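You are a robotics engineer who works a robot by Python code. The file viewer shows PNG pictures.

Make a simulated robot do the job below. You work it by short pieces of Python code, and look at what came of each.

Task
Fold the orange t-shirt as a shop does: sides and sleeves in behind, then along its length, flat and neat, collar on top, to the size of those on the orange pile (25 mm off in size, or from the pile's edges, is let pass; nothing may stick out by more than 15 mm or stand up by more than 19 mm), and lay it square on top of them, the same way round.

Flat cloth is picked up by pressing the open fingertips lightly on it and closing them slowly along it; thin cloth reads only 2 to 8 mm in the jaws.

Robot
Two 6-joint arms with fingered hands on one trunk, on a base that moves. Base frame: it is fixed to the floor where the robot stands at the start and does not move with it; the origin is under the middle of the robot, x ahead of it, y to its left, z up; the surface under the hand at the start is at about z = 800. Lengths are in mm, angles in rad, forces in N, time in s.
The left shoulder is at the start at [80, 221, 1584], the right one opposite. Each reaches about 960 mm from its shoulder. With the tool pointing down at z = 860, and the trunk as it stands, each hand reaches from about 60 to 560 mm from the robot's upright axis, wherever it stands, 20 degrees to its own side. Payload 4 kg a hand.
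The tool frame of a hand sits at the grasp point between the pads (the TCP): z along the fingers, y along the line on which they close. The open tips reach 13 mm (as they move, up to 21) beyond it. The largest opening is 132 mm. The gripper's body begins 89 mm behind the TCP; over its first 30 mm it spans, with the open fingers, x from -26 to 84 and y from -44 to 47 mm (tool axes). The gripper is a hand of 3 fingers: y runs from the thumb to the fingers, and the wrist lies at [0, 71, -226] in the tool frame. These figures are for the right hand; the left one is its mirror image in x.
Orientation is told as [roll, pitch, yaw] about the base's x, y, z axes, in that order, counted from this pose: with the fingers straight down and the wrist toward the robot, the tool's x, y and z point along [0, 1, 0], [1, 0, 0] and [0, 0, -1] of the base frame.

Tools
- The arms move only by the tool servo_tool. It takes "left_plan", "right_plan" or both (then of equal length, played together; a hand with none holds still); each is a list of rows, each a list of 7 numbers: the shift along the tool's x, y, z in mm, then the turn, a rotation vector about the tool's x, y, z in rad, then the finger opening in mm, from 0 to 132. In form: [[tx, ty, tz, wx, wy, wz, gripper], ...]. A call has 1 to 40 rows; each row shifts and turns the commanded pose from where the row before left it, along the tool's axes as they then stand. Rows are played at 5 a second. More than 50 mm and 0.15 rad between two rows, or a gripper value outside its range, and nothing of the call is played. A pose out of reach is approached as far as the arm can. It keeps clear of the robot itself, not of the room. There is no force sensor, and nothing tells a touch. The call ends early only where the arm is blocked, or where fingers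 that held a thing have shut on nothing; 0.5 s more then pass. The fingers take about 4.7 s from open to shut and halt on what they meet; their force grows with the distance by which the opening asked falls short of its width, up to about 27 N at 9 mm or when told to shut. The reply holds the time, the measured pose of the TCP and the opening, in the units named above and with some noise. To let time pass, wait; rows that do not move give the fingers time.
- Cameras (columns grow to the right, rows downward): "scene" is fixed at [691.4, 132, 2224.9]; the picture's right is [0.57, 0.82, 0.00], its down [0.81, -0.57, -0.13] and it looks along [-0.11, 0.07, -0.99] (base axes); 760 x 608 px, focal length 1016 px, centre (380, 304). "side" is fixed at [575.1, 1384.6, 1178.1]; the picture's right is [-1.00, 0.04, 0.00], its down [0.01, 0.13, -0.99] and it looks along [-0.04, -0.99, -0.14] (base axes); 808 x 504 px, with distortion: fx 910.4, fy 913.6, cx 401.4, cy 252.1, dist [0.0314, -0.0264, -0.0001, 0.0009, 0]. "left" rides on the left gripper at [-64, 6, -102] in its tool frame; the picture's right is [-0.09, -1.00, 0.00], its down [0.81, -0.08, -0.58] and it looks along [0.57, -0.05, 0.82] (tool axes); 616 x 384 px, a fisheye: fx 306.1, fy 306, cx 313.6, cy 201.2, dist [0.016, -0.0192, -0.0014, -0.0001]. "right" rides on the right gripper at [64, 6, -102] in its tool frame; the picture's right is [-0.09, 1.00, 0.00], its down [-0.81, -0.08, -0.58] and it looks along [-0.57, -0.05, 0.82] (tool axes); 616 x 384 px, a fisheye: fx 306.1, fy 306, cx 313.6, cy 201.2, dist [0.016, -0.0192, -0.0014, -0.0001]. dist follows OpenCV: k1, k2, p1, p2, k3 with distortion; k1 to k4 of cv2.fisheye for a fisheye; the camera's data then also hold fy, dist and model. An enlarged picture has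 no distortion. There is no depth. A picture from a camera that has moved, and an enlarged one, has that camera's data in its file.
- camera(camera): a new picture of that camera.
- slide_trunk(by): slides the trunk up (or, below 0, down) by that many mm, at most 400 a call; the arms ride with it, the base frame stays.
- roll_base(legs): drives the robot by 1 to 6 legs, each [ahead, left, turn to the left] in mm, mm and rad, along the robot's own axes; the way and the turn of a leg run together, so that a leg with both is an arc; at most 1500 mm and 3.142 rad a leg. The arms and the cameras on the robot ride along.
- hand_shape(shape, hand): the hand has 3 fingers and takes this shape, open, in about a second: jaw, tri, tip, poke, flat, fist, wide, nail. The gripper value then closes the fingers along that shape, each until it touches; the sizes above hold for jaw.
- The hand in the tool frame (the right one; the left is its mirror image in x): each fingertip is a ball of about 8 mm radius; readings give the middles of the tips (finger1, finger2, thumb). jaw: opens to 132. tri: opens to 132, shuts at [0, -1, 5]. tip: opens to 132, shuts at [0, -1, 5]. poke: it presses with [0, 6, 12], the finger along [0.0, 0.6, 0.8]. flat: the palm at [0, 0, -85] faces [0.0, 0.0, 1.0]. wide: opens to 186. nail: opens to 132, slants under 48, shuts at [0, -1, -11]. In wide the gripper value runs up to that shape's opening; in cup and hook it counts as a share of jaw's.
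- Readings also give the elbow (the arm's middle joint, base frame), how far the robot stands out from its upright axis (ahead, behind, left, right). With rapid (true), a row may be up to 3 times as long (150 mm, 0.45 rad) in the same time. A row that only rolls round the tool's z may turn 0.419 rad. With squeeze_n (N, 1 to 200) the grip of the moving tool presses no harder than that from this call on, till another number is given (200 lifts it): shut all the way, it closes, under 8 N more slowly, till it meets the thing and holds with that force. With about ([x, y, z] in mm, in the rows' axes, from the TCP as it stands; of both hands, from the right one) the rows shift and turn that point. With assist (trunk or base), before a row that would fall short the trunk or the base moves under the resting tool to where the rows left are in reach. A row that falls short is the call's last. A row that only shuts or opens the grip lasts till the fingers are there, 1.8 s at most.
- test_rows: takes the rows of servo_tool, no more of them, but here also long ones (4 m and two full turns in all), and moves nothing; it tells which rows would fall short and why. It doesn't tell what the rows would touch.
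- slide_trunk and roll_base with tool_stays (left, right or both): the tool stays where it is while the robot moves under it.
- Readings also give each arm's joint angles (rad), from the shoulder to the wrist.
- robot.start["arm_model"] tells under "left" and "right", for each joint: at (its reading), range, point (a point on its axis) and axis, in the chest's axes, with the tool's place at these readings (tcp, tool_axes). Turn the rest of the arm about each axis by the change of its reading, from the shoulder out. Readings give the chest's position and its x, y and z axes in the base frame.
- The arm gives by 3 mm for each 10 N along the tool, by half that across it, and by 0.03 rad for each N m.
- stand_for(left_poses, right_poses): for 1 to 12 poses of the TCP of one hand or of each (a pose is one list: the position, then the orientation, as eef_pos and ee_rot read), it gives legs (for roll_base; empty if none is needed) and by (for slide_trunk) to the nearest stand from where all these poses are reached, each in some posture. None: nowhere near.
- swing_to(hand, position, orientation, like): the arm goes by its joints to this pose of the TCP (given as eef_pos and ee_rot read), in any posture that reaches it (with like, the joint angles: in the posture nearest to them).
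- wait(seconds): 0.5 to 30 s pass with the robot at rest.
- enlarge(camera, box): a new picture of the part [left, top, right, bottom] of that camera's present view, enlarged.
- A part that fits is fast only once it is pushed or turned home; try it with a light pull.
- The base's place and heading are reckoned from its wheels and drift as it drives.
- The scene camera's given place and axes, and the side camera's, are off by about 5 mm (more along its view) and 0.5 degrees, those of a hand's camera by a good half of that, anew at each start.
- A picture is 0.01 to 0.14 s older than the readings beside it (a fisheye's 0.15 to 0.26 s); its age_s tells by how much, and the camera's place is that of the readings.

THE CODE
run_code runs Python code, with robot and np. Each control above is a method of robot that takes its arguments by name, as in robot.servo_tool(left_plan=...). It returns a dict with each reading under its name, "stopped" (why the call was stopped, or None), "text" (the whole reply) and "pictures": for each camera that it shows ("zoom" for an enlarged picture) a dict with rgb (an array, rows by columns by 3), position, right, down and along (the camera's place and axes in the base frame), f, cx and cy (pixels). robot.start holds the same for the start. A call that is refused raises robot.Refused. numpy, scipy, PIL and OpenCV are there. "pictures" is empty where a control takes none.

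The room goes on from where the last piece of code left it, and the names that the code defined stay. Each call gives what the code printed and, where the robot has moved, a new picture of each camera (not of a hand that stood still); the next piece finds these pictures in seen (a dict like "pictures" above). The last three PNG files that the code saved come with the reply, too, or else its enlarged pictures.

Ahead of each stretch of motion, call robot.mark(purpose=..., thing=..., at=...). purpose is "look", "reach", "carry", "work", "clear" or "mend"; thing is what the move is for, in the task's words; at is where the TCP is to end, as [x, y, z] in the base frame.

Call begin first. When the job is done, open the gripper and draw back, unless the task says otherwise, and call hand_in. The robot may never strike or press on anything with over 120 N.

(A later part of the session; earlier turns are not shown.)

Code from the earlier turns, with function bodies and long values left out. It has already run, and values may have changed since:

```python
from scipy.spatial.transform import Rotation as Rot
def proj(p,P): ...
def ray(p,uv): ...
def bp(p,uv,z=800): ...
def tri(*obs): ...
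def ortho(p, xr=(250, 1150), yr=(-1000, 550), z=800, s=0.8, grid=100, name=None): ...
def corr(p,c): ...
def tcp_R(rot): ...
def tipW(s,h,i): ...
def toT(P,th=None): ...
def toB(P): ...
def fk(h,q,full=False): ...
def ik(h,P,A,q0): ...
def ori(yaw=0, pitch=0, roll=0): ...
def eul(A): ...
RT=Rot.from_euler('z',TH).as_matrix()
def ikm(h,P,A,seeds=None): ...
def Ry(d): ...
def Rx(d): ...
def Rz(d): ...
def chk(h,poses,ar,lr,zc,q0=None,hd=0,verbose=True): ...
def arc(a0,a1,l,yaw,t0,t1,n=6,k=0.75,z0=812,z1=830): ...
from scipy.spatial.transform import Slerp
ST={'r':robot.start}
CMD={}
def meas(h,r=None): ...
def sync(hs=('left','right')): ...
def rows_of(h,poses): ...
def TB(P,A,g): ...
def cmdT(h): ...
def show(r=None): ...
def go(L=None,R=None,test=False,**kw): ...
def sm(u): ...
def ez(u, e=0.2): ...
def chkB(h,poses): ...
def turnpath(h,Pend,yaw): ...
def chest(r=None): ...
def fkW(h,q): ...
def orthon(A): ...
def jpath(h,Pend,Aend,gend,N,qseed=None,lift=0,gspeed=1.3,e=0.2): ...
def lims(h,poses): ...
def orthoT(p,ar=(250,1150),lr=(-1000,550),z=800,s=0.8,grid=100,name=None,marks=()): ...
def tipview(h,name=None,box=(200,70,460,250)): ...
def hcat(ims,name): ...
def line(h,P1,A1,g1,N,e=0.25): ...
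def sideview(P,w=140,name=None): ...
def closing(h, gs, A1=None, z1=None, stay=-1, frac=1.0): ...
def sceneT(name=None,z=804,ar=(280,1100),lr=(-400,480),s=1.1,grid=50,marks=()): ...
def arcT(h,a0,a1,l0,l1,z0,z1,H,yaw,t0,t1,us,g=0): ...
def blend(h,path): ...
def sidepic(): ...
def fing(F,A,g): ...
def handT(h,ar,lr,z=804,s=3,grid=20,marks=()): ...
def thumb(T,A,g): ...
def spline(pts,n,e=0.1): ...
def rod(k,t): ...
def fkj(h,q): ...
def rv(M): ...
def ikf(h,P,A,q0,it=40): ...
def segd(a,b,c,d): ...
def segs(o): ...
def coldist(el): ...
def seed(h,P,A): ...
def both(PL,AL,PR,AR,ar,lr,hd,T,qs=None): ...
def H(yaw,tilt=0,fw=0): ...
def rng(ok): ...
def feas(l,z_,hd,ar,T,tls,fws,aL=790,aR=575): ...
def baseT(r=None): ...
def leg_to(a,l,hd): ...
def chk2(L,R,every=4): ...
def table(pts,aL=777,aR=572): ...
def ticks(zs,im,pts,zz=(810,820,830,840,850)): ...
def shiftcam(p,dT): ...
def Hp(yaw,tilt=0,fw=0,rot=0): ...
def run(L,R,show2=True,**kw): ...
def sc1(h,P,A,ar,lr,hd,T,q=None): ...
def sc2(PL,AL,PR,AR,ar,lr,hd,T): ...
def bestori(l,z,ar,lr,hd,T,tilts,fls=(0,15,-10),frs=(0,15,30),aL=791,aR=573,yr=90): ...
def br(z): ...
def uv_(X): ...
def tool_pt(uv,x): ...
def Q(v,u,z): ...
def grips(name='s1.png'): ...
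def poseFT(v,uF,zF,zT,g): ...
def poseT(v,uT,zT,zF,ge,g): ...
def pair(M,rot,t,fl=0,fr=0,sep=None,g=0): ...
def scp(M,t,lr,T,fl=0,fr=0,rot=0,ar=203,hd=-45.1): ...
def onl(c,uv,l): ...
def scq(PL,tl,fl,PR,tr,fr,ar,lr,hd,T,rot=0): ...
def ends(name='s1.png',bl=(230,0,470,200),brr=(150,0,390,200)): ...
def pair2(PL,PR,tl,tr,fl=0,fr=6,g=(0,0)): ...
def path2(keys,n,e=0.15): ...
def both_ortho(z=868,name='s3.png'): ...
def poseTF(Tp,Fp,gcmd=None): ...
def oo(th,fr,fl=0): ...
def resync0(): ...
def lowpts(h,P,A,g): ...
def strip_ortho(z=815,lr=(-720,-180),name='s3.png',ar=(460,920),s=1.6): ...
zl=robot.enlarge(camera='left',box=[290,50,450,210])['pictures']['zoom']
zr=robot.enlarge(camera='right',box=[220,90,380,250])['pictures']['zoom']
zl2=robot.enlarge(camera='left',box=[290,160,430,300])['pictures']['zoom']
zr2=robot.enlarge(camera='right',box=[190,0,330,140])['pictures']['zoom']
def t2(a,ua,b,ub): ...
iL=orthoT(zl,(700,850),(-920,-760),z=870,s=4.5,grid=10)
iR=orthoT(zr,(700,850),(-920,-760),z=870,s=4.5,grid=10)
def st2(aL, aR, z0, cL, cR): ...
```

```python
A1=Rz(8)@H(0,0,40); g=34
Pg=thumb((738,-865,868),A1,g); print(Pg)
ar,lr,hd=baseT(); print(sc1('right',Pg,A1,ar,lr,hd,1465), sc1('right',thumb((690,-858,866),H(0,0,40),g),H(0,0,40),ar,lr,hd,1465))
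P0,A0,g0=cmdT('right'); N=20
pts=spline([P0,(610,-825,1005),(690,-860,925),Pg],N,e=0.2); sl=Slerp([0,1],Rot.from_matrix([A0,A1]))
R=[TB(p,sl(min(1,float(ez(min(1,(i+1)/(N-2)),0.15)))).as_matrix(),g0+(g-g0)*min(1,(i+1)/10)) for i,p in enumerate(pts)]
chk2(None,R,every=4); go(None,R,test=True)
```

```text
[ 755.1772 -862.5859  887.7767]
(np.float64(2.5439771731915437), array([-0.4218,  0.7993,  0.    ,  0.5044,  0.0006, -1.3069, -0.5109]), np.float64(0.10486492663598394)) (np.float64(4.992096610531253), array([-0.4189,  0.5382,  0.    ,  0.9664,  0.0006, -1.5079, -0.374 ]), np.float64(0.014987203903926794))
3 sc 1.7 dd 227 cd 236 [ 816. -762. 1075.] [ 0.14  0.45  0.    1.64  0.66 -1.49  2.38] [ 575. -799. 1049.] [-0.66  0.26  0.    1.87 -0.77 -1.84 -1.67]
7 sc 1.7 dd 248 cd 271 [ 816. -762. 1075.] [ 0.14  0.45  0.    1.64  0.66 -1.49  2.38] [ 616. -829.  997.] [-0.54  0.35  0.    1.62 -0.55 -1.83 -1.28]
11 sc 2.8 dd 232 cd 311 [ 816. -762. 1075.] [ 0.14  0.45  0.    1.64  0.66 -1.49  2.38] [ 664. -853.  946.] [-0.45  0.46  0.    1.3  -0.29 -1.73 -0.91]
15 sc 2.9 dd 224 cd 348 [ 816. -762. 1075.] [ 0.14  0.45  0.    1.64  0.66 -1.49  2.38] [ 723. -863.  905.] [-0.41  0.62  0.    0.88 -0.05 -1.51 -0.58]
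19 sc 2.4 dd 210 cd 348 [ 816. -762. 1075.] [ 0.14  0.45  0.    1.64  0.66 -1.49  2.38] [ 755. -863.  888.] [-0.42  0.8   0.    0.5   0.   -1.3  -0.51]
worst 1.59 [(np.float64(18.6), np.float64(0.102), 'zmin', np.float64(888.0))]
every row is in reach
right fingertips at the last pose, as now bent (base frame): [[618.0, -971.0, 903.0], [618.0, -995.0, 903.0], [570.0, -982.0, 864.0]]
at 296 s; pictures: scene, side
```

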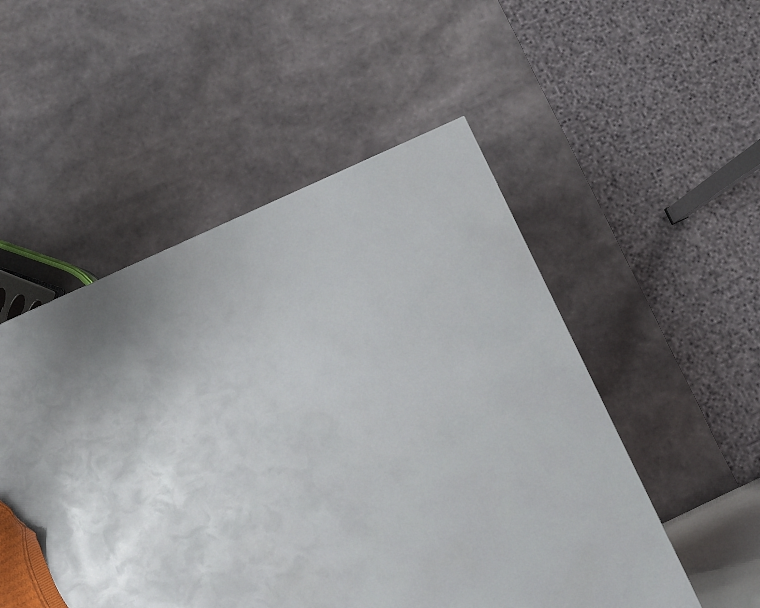

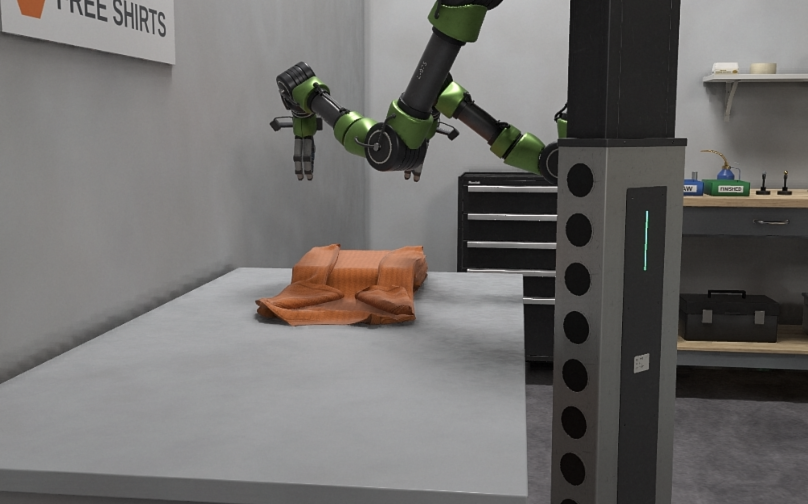

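```python
robot.mark(purpose='mend',thing='orange t-shirt, far flap at the hem',at=toB(Pg).tolist())
r=go(None,R,squeeze_n=8)
z1,i1=tipview('right'); z2=robot.enlarge(camera='left',box=[290,50,450,210])['pictures']['zoom']
hcat([i1,br(z2)],'s1.png')
z,im=sideview((750,-860,875),w=135,name='s2.png')
print([toT(tipW(ST['r'],'right',i)).round(1) for i in range(3)])
```

```text
t 300.5 stopped None base [114.0, -467.3, -0.969] chest [118.6, -469.6, 1465.6]
left T [ 815.7 -762.2 1074.8] cmd [ 815.6 -761.6 1075.1] rpy [-0.2 10.1 90.2] dA 0.000 g 44.0 tips [[-11.4, 30.5, 4.7], [12.5, 30.7, 5.4], [0.0, -31.2, 4.6]] q [0.136, 0.443, 0.0, 1.667, 0.653, -1.494, 2.389]
right T [ 755.4 -863.9  888.2] cmd [ 755.2 -862.6  887.8] rpy [ -0.  -39.7   8. ] dA 0.005 g 34.0 tips [[12.4, 24.6, 5.2], [-12.5, 24.7, 4.7], [0.5, -25.2, 4.2]] q [-0.417, 0.761, 0.0, 0.59, -0.003, -1.354, -0.513]
[array([ 775.7, -848.5,  899.9]), array([ 778.9, -873.2,  900.4]), array([ 738.8, -865.7,  868.9])]
at 300 s; pictures: scene, right, side, s1.png, s2.png
```

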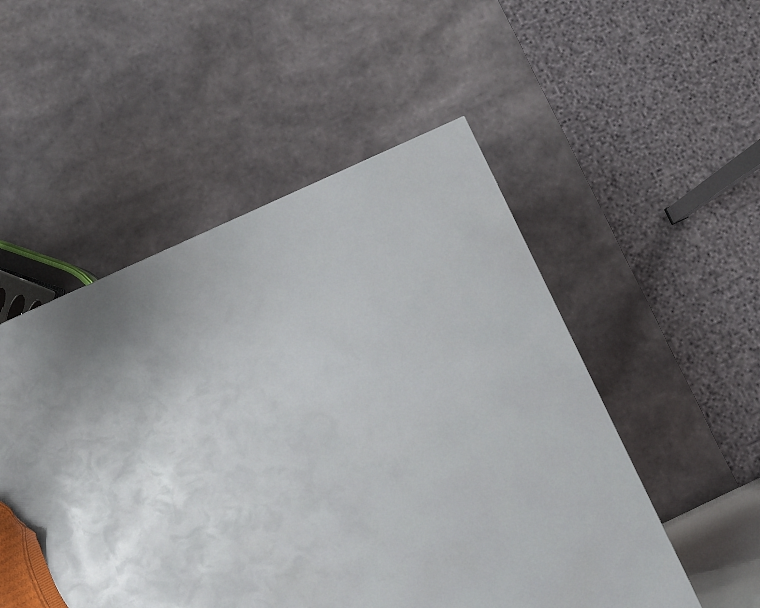

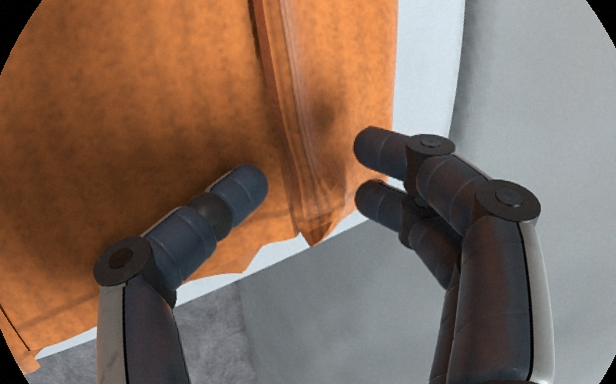

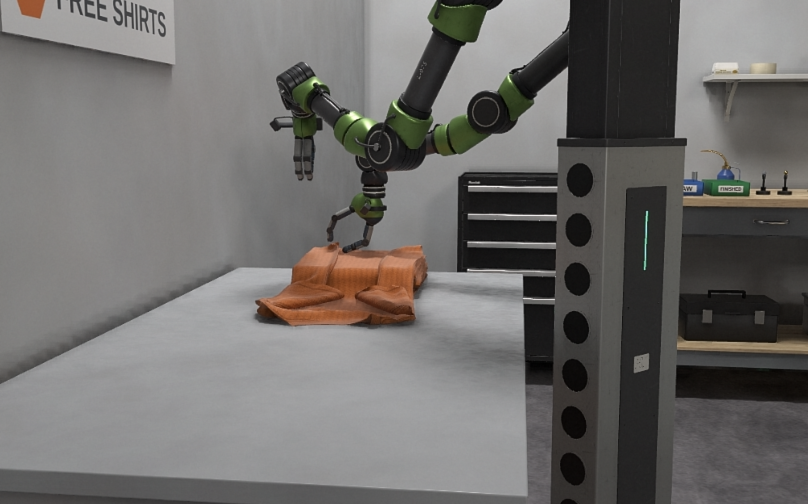

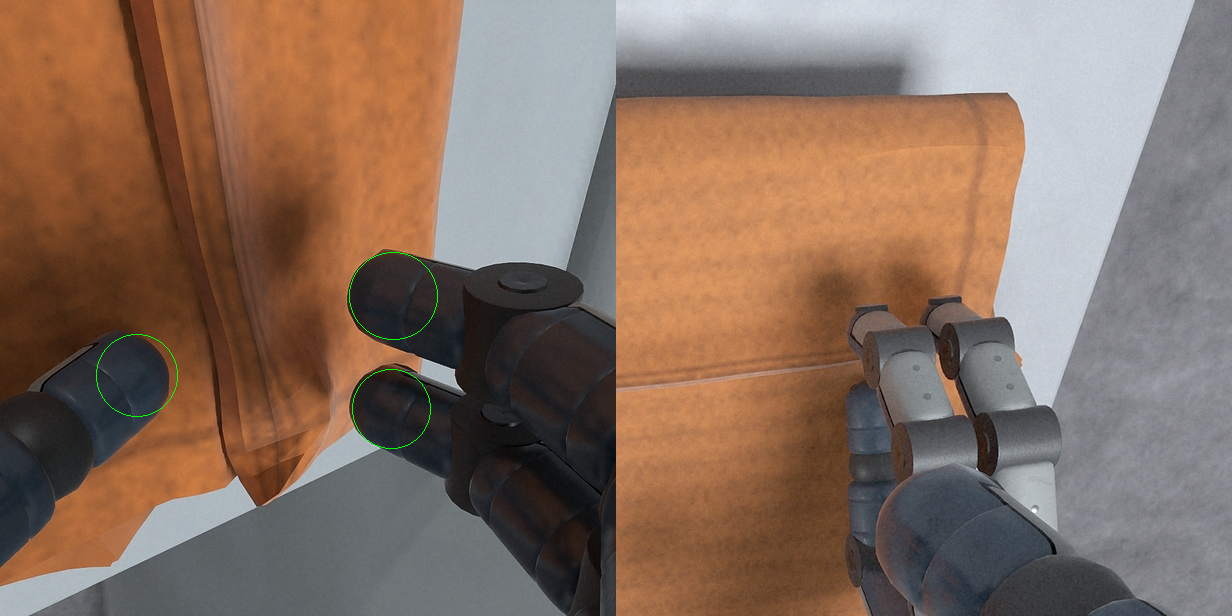

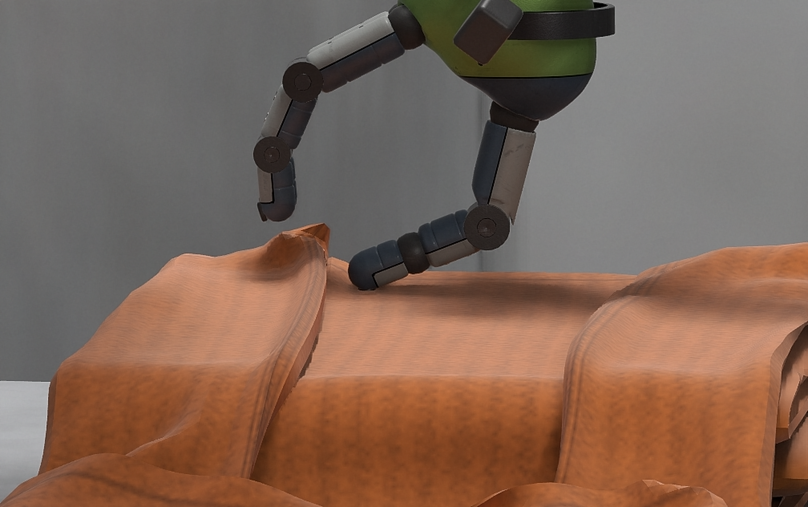

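```python
def TK(Tp,fw,g,rot=8,gc=None):
    A=Rz(rot)@H(0,0,fw); return TB(thumb(Tp,A,g),A,g if gc is None else gc)
R=[TK((741,-864.5,868.5),33,33),TK((744,-864,868.5),26,32),TK((746.5,-863.8,868.5),19,31),TK((747.5,-863.6,868.5),15,30),
   TK((748.5,-863.5,868.5),16,25),TK((749.5,-863.4,868.7),18,20),TK((750.5,-863.2,869),21,15),TK((751.5,-863,869),25,10),TK((752.5,-863,869.3),29,5),TK((752.5,-863,869.5),30,4,gc=0),TK((752.5,-863,869.5),30,4,gc=0)]
robot.mark(purpose='mend',thing='orange t-shirt, far flap at the hem',at=R[-1][0].tolist())
r=run(None,R,show2=False)
z1,i1=tipview('right'); z2=robot.enlarge(camera='left',box=[290,50,450,210])['pictures']['zoom']
hcat([i1,br(z2)],'s1.png')
z,im=sideview((750,-860,875),w=135,name='s2.png')
print([toT(tipW(ST['r'],'right',i)).round(1) for i in range(3)])
```

```text
NOT RUN: right hand would fall short: row 1, 2, 3, 4 (row 1: the arm is stretched; short by 3.0 mm and 0.052 rad; the last pose is in reach with the trunk moved by -50.0 mm; with assist the robot looks for a place from which the rows are in reach)
right fingertips at the last pose, as now bent (base frame): [[621.0, -971.0, 886.0], [620.0, -995.0, 886.0], [577.0, -981.0, 862.0]]
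[array([ 775.7, -848.5,  899.9]), array([ 778.9, -873.2,  900.4]), array([ 738.8, -865.7,  868.9])]
at 300 s; pictures: scene, side, s1.png, s2.png
```

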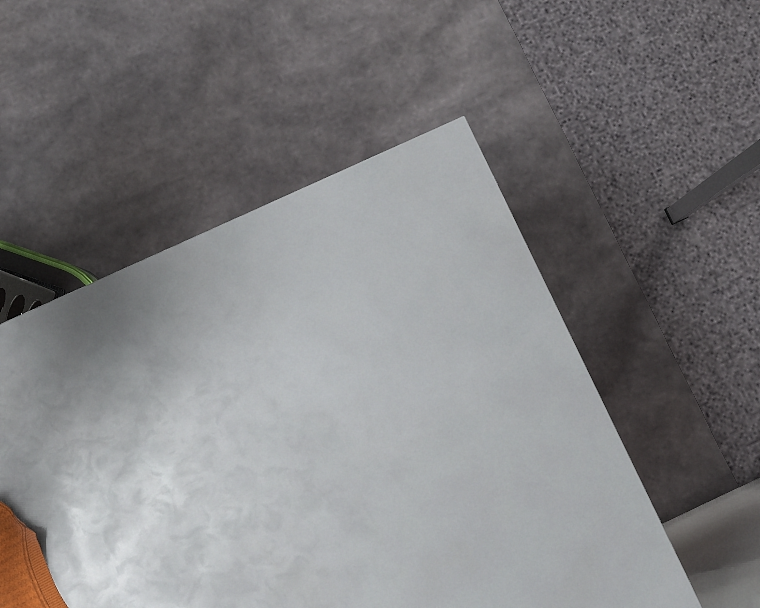

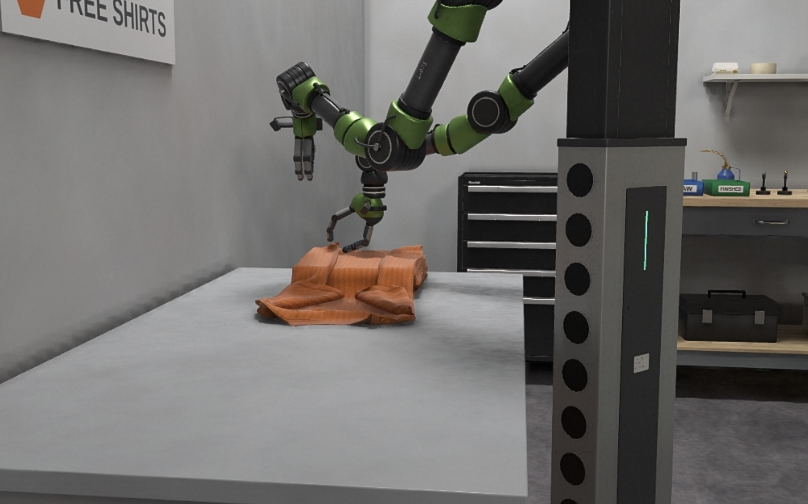

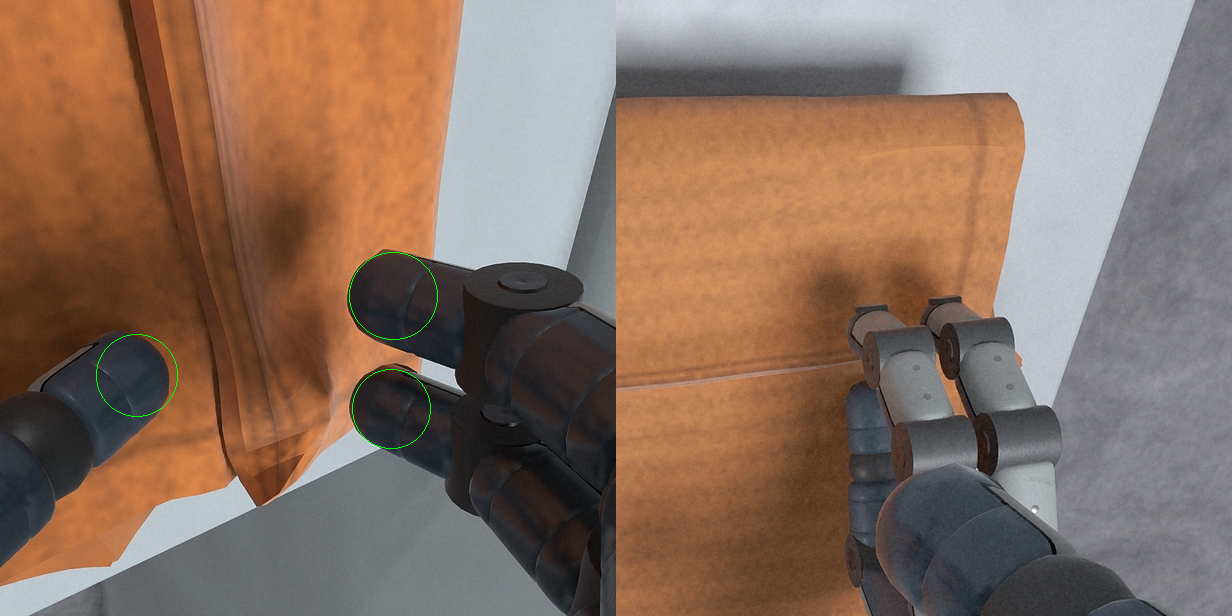

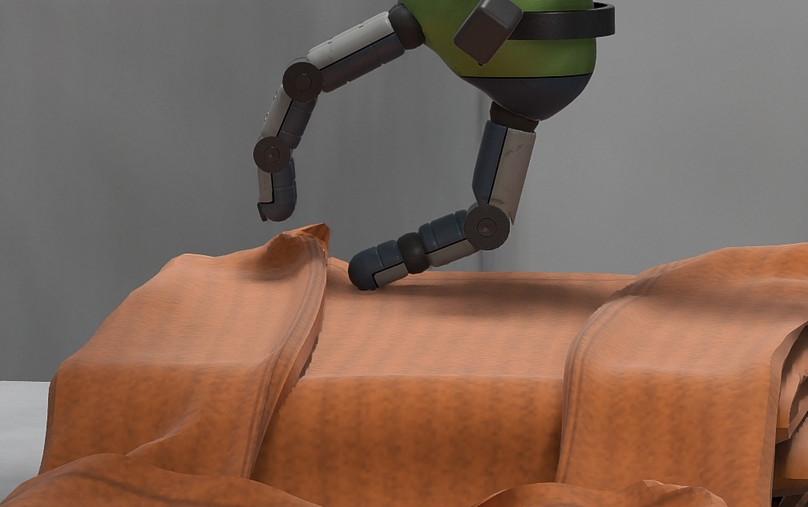

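```python
ar,lr,hd=baseT()
for T_ in (1440,1425,1410,1395):
    o=[]
    for k in (0,3,8):
        s=sc1('right',toT(R[k][0]),RT.T@R[k][1],ar,lr,hd,T_); o.append((round(float(s[0]),1),round(float(s[1][3]),2)))
    sL=sc1('left',*cmdT('left')[:2],ar,lr,hd,T_)
    print(T_,o,round(float(sL[0]),1))
```

```text
1440 [(-9.0, 0.21), (-9.0, 0.56), (-9.0, 0.48)] 4.7
1425 [(2.0, 0.45), (-9.0, 0.56), (-9.0, 0.38)] 4.4
1410 [(3.2, 0.57), (-9.0, 0.56), (-9.0, 0.15)] 4.1
1395 [(4.0, 0.65), (-9.0, 0.56), (1.3, 0.38)] 3.8
at 300 s; pictures: none, as the robot has not moved
```

```python
for T_ in (1400,1380,1360,1340,1320):
    o=[]
    for fw_,g_ in ((15,30),(20,28),(24,24),(28,16)):
        p=TK((747,-863.6,868.5),fw_,g_); s=sc1('right',toT(p[0]),RT.T@p[1],ar,lr,hd,T_); o.append((fw_,round(float(s[0]),1),round(float(s[1][3]),2)))
    sL=sc1('left',*cmdT('left')[:2],ar,lr,hd,T_)
    print(T_,o,round(float(sL[0]),1),sL[1].round(2))
```

```text
1400 [(15, -9.0, 0.56), (20, -9.0, 0.58), (24, -9.0, 0.05), (28, -9.0, 0.21)] 3.9 [ 0.14  0.54  0.    1.72  0.65 -1.61  2.48]
1380 [(15, -9.0, 0.56), (20, -9.0, 0.55), (24, -9.0, 0.36), (28, 2.3, 0.48)] 3.6 [ 0.14  0.56  0.    1.73  0.66 -1.65  2.5 ]
1360 [(15, -9.0, 0.56), (20, -9.0, 0.64), (24, -9.0, 0.21), (28, 2.9, 0.6)] 3.2 [ 0.14  0.6   0.    1.75  0.66 -1.69  2.53]
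1340 [(15, -9.0, 0.65), (20, -9.0, 0.49), (24, 1.7, 0.42), (28, 2.2, 0.69)] 2.9 [ 0.14  0.63  0.    1.76  0.66 -1.72  2.56]
1320 [(15, -9.0, 0.66), (20, -9.0, 0.09), (24, 1.9, 0.54), (28, 1.6, 0.76)] 2.5 [ 0.14  0.67  0.    1.76  0.67 -1.75  2.59]
at 300 s; pictures: none, as the robot has not moved
```

```python
print({k:v for k,v in ST['r'].items() if 'stands' in k or 'out' in k})
for (a_,l_,h_) in ((194,-440,-30),(194,-440,-22),(194,-440,-15),(194,-490,-22),(180,-460,-15)):
    o=[]
    for fw_,g_ in ((15,30),(20,28),(24,24),(28,16)):
        p=TK((747,-863.6,868.5),fw_,g_); s=sc1('right',toT(p[0]),RT.T@p[1],a_,l_,h_,1465); o.append((fw_,round(float(s[0]),1),round(float(s[1][3]),2)))
    PL,AL,_=cmdT('left'); p=TK((747,-863.6,868.5),20,28)
    print((a_,l_,h_),o,np.round(sc2(PL,AL,toT(p[0]),RT.T@p[1],a_,l_,h_,1465),1))
```

```text
{"right joints allow a turn about the tool's z of": [0.349, -2.094], 'stands out': [730.0, 290.0, 350.0, 310.0]}
(194, -440, -30) [(15, -9.0, 0.55), (20, -9.0, 0.15), (24, 3.1, 0.56), (28, 3.9, 0.75)] [-9.   6.2 -9.   0. ]
(194, -440, -22) [(15, 2.2, 0.47), (20, 2.6, 0.73), (24, 2.7, 0.87), (28, 2.9, 0.98)] [ -0.2   6.8   2.6 144. ]
(194, -440, -15) [(15, 1.6, 0.79), (20, 1.8, 0.94), (24, 2.0, 1.05), (28, 2.4, 1.14)] [ -0.2   7.5   1.8 144. ]
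(194, -490, -22) [(15, 2.1, 0.65), (20, 2.0, 0.85), (24, 2.2, 0.97), (28, 2.5, 1.07)] [ -0.2   5.9   2.  144. ]
(180, -460, -15) [(15, 1.9, 0.72), (20, 1.9, 0.89), (24, 2.1, 1.01), (28, 2.4, 1.1)] [ -0.2   7.2   1.9 144. ]
at 300 s; pictures: none, as the robot has not moved
```

```python
robot.mark(purpose='mend',thing='orange t-shirt, far flap at the hem',at=CMD['right'][0].tolist())
r=robot.roll_base(legs=[[0,0,np.radians(26)]],tool_stays='both'); ST['r']=r; sync(); show(); print(baseT())
z1,i1=tipview('right'); z2=robot.enlarge(camera='left',box=[290,50,450,210])['pictures']['zoom']
hcat([i1,br(z2)],'s1.png')
z,im=sideview((750,-860,875),w=135,name='s2.png')
print([toT(tipW(ST['r'],'right',i)).round(1) for i in range(3)])
```

```text
t 304.9 stopped None base [115.8, -464.9, -0.499] chest [118.9, -469.2, 1465.5]
left T [ 819.9 -753.8 1074.8] cmd [ 819.9 -753.8 1074.8] rpy [ 0.  10.  91.2] dA 0.000 g 44.0 tips [[-11.4, 30.5, 4.7], [12.5, 30.7, 5.4], [0.0, -31.2, 4.6]] q [-0.365, 0.723, 0.0, 1.187, 0.646, -1.309, 2.304]
right T [ 762.1 -854.8  889.2] cmd [ 762.1 -854.8  889.2] rpy [  0.  -39.9   9. ] dA 0.000 g 33.7 tips [[12.4, 24.6, 5.2], [-12.5, 24.7, 4.7], [0.5, -25.2, 4.2]] q [0.068, 0.347, 0.0, 1.286, -0.002, -1.632, -0.548]
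(np.float64(195.53345920120455), np.float64(-437.3880614886634), np.float64(-18.490593977028077))
[array([ 782.1, -839.1,  901. ]), array([ 785.8, -863.7,  901.4]), array([ 745.6, -856.9,  869.8])]
at 305 s; pictures: scene, right, left, side, s1.png, s2.png
```

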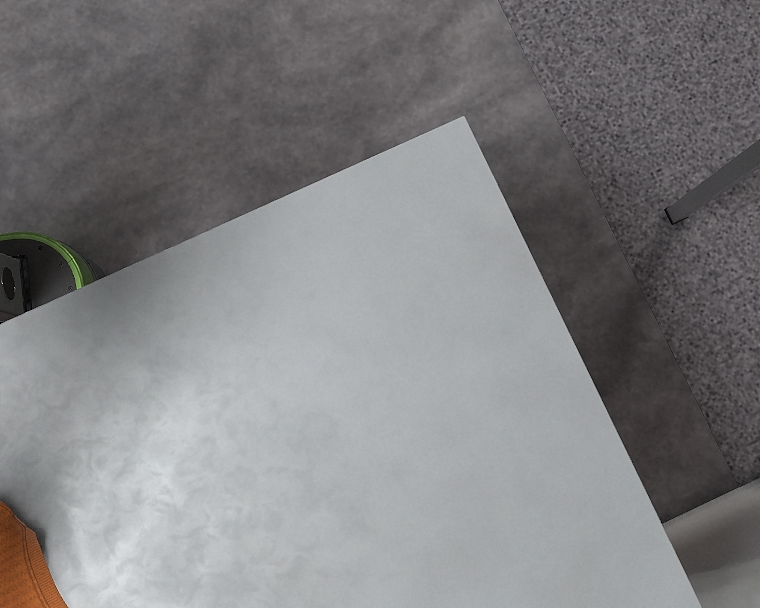

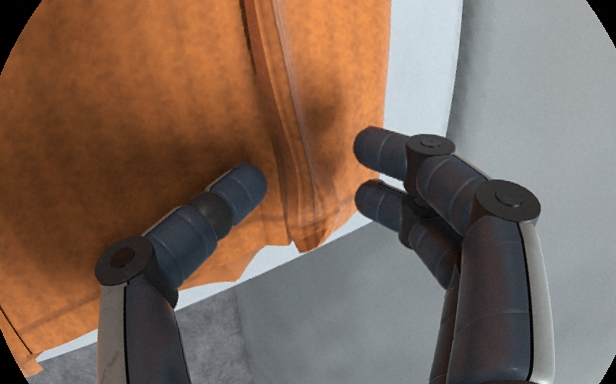

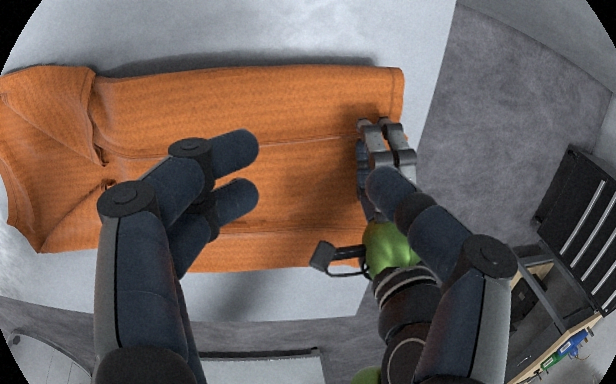

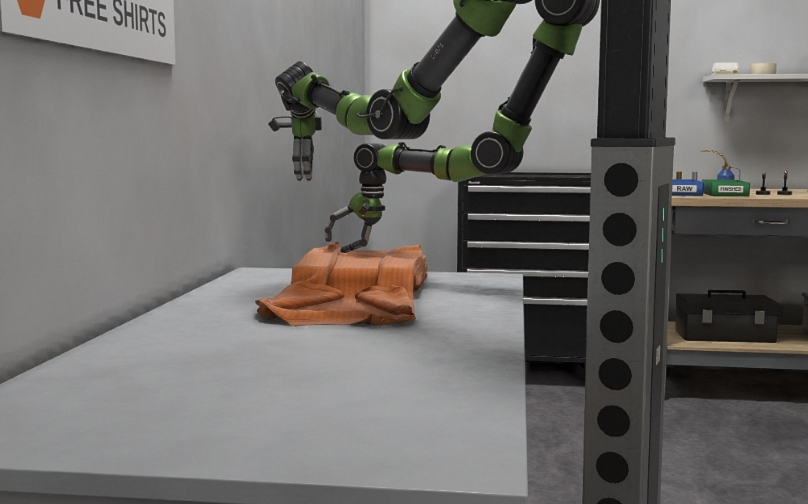

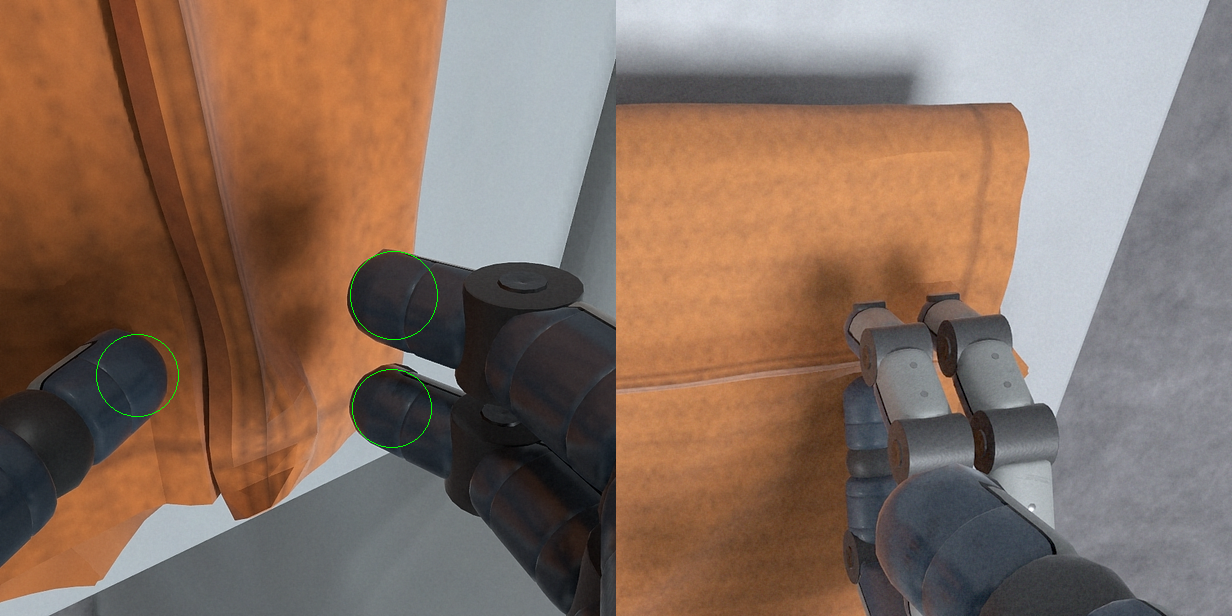

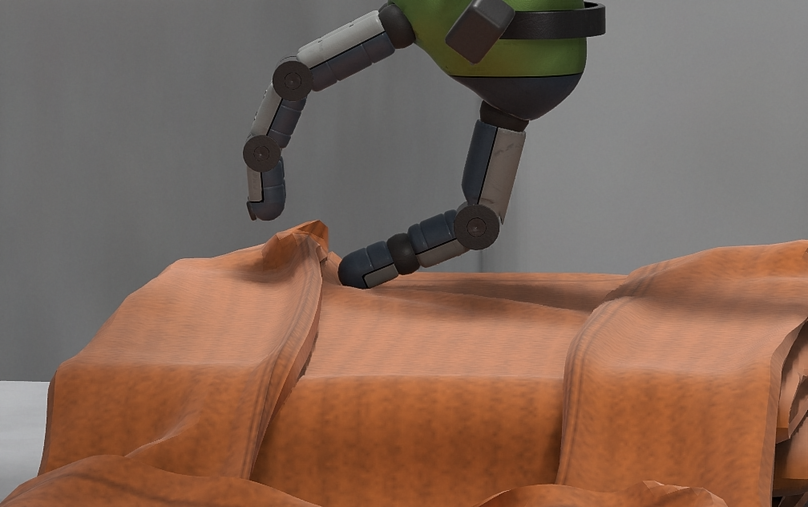

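```python
l_=-857
R=[TK((745.6,l_,870),33,34,9),TK((745.8,l_,870),26,35,9),TK((746,l_,870),19,35,9),TK((746,l_,870),12,34,9),
   TK((746,l_,870),13,29,9),TK((746.5,l_,870),15,24,9),TK((747,l_,870),17,19,9),TK((747.5,l_,870),20,14,9),TK((748,l_,870.3),23,9,9),TK((748.5,l_,870.6),27,5,9),TK((748.5,l_,871),28,4,9,gc=0),TK((748.5,l_,871),28,4,9,gc=0)]
robot.mark(purpose='mend',thing='orange t-shirt, far flap at the hem',at=R[-1][0].tolist())
r=run(None,R,show2=False)
z1,i1=tipview('right'); z2=robot.enlarge(camera='left',box=[290,50,450,210])['pictures']['zoom']
hcat([i1,br(z2)],'s1.png')
z,im=sideview((750,-860,875),w=135,name='s2.png')
print([toT(tipW(ST['r'],'right',i)).round(1) for i in range(3)])
```

```text
t 308.7 stopped None base [115.8, -464.9, -0.501] chest [119.4, -469.9, 1465.5]
left T [ 820.  -754.3 1074.6] cmd [ 819.9 -753.8 1074.8] rpy [ 0.  10.  91.2] dA 0.000 g 44.0 tips [[-11.4, 30.5, 4.7], [12.5, 30.7, 5.4], [0.0, -31.2, 4.6]] q [-0.365, 0.721, 0.0, 1.189, 0.644, -1.309, 2.306]
right T [ 757.  -855.   879.8] cmd [ 756.2 -855.8  879.7] rpy [  0.  -28.1   8.9] dA 0.002 g 4.8 tips [[11.5, 7.5, 4.1], [-12.2, 5.7, 2.6], [0.4, -7.2, 2.0]] q [0.026, 0.456, 0.0, 1.134, -0.103, -1.768, -0.517]
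[array([ 763.6, -842.3,  879.7]), array([ 765. , -866.1,  880.2]), array([ 751.6, -855.4,  874.6])]
at 309 s; pictures: scene, right, side, s1.png, s2.png
```

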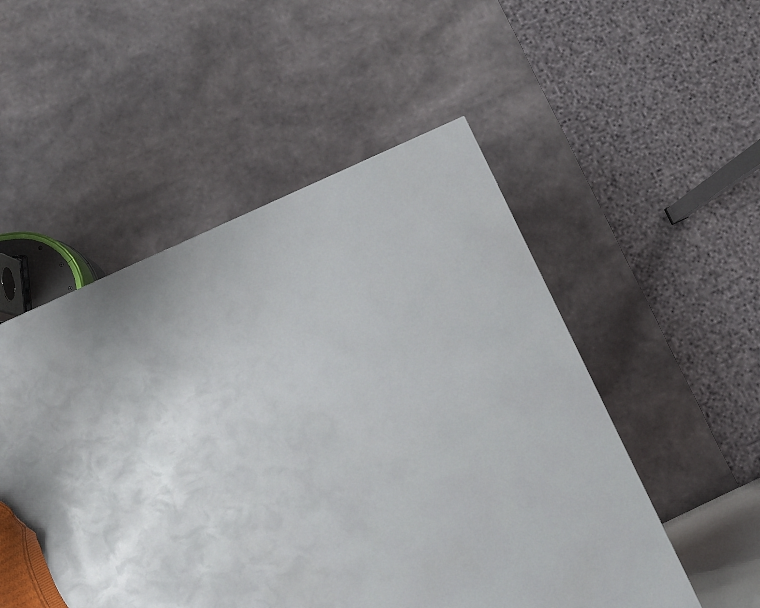

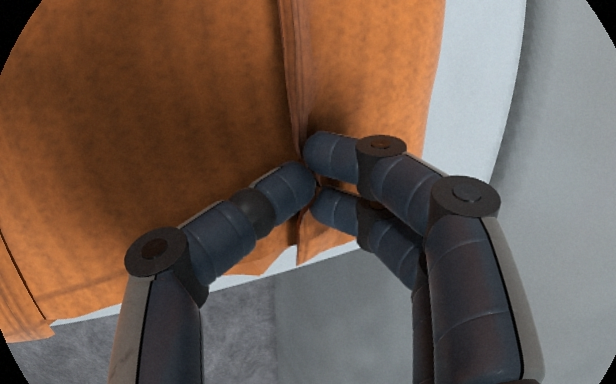

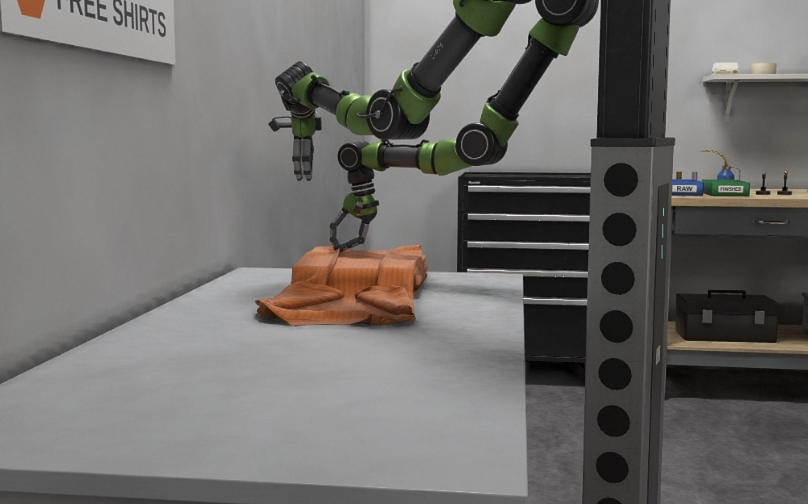

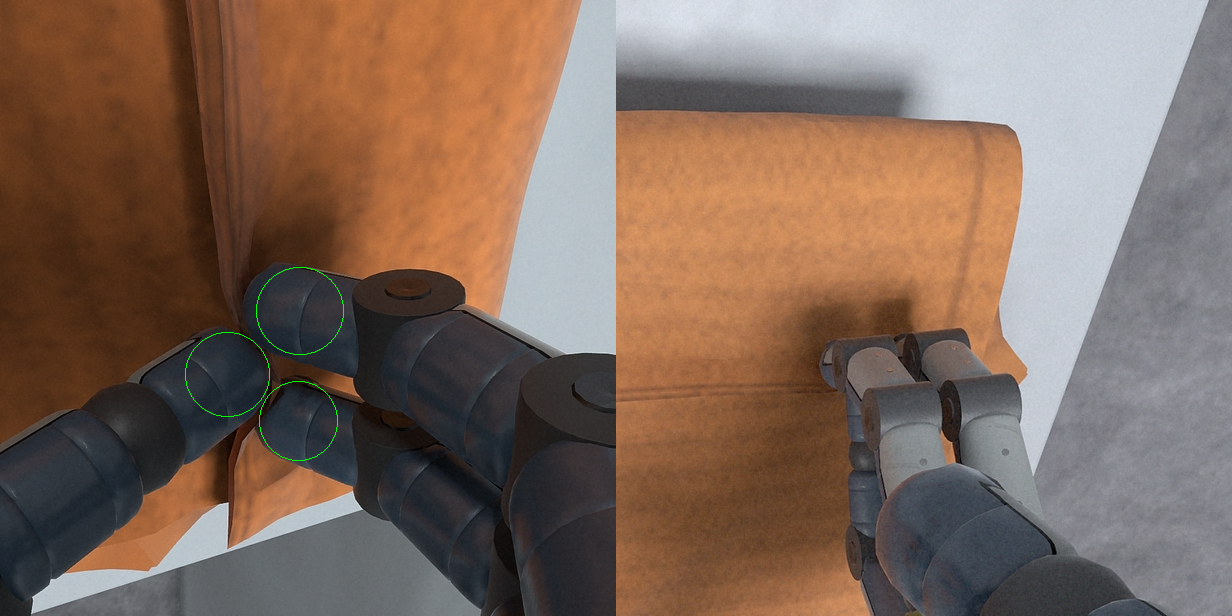

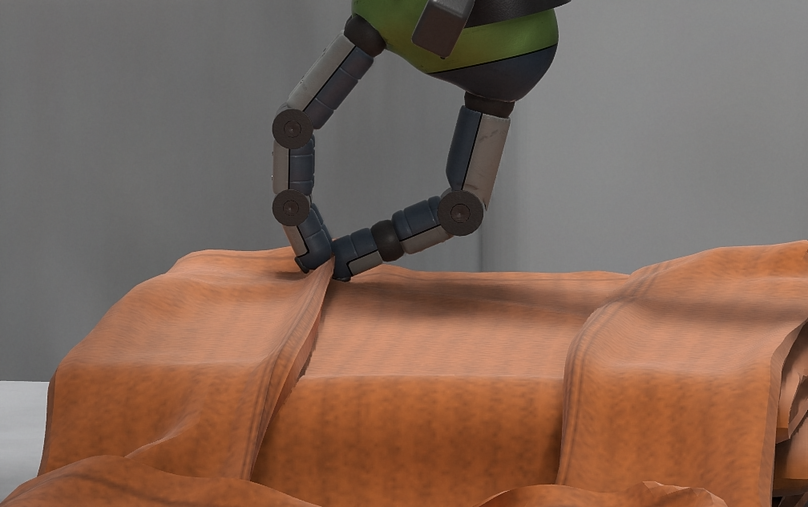

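```python
tip=toT(bp(z2,(1027-616,374),844)); print('pile far tip',tip.round(1),'-> pile far edge',tip[0]+64.5)
for uv in ((1000-616,125),(850-616,118),(2,111)): print(toT(bp(z2,uv,866)).round(1))
pL=robot.camera(camera='left')['pictures']['left']
orthoT(pL,(640,880),(-960,-520),z=866,s=3,grid=20,name='s1.png');
```

```text
pile far tip [ 745.6 -929.1  844. ] -> pile far edge 810.0550745080654
[ 834.2 -881.   866. ]
[ 832.3 -833.5  866. ]
[ 828.6 -765.2  866. ]
at 309 s; pictures: s1.png
```

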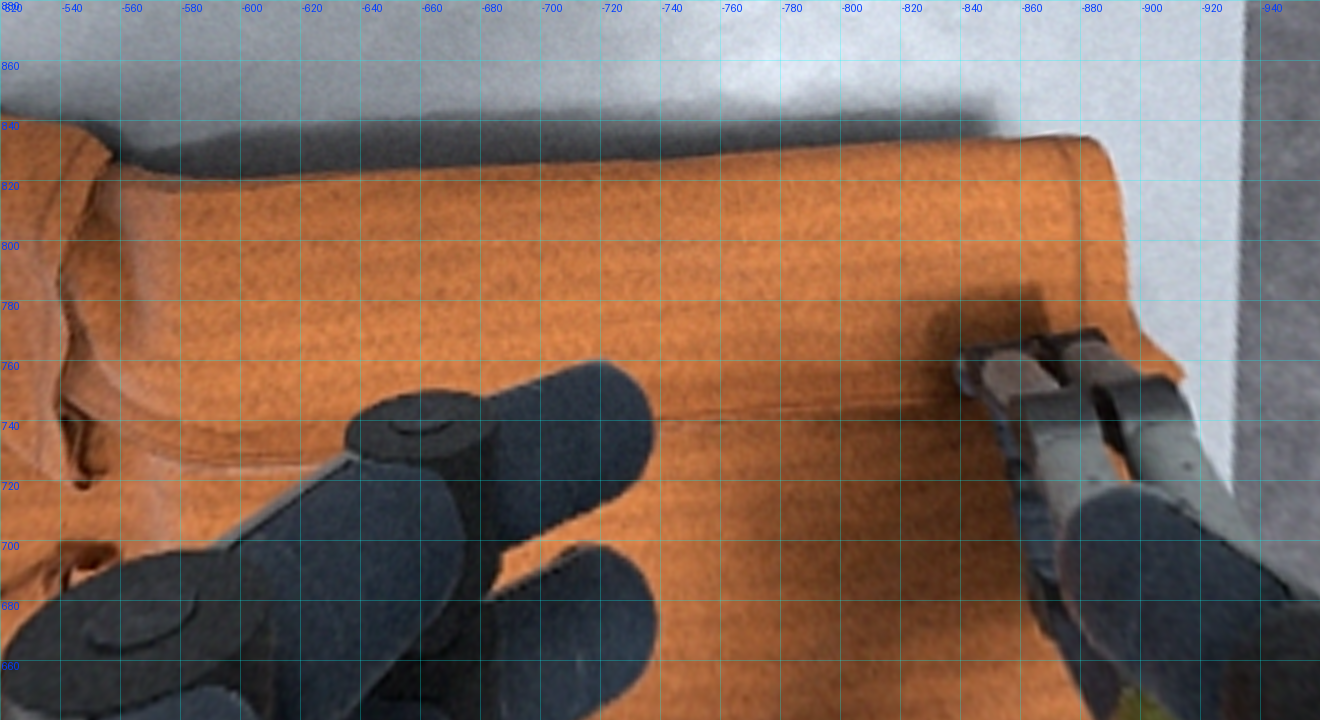

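```python
P0,A0,_=cmdT('right'); N=10; R=[]
for i in range(1,N+1):
    u=float(ez(i/N,0.2)); R.append(TB(P0+np.array([-46*u,1.0*u,17*np.sin(np.pi*u)**0.8+1*u]),Rz(9-6*u)@H(0,0,28+12*u),0))
robot.mark(purpose='mend',thing='orange t-shirt, far flap at the hem',at=R[-1][0].tolist())
r=run(None,R,show2=False)
pL=robot.camera(camera='left')['pictures']['left']
orthoT(pL,(640,880),(-960,-520),z=862,s=3,grid=20,name='s1.png')
z,im=sideview((750,-860,875),w=135,name='s2.png')
z1,i1=tipview('right',name='s3.png',box=(150,20,520,330))
```

```text
t 311.3 stopped None base [115.8, -464.9, -0.501] chest [118.9, -469.7, 1465.5]
left T [ 820.  -754.3 1074.6] cmd [ 819.9 -753.8 1074.8] rpy [ 0.  10.  91.2] dA 0.000 g 44.0 tips [[-11.4, 30.5, 4.7], [12.5, 30.7, 5.4], [0.0, -31.2, 4.6]] q [-0.363, 0.723, 0.0, 1.187, 0.646, -1.307, 2.304]
right T [ 710.2 -854.   880.3] cmd [ 710.2 -854.8  880.7] rpy [ -0.2 -39.9   3.1] dA 0.003 g 2.2 tips [[12.3, 6.3, 4.0], [-12.4, 6.6, 3.6], [-0.4, -5.7, 1.6]] q [0.089, 0.195, 0.0, 1.473, -0.003, -1.667, -0.464]
at 311 s; pictures: scene, right, side, s1.png, s2.png, s3.png
```

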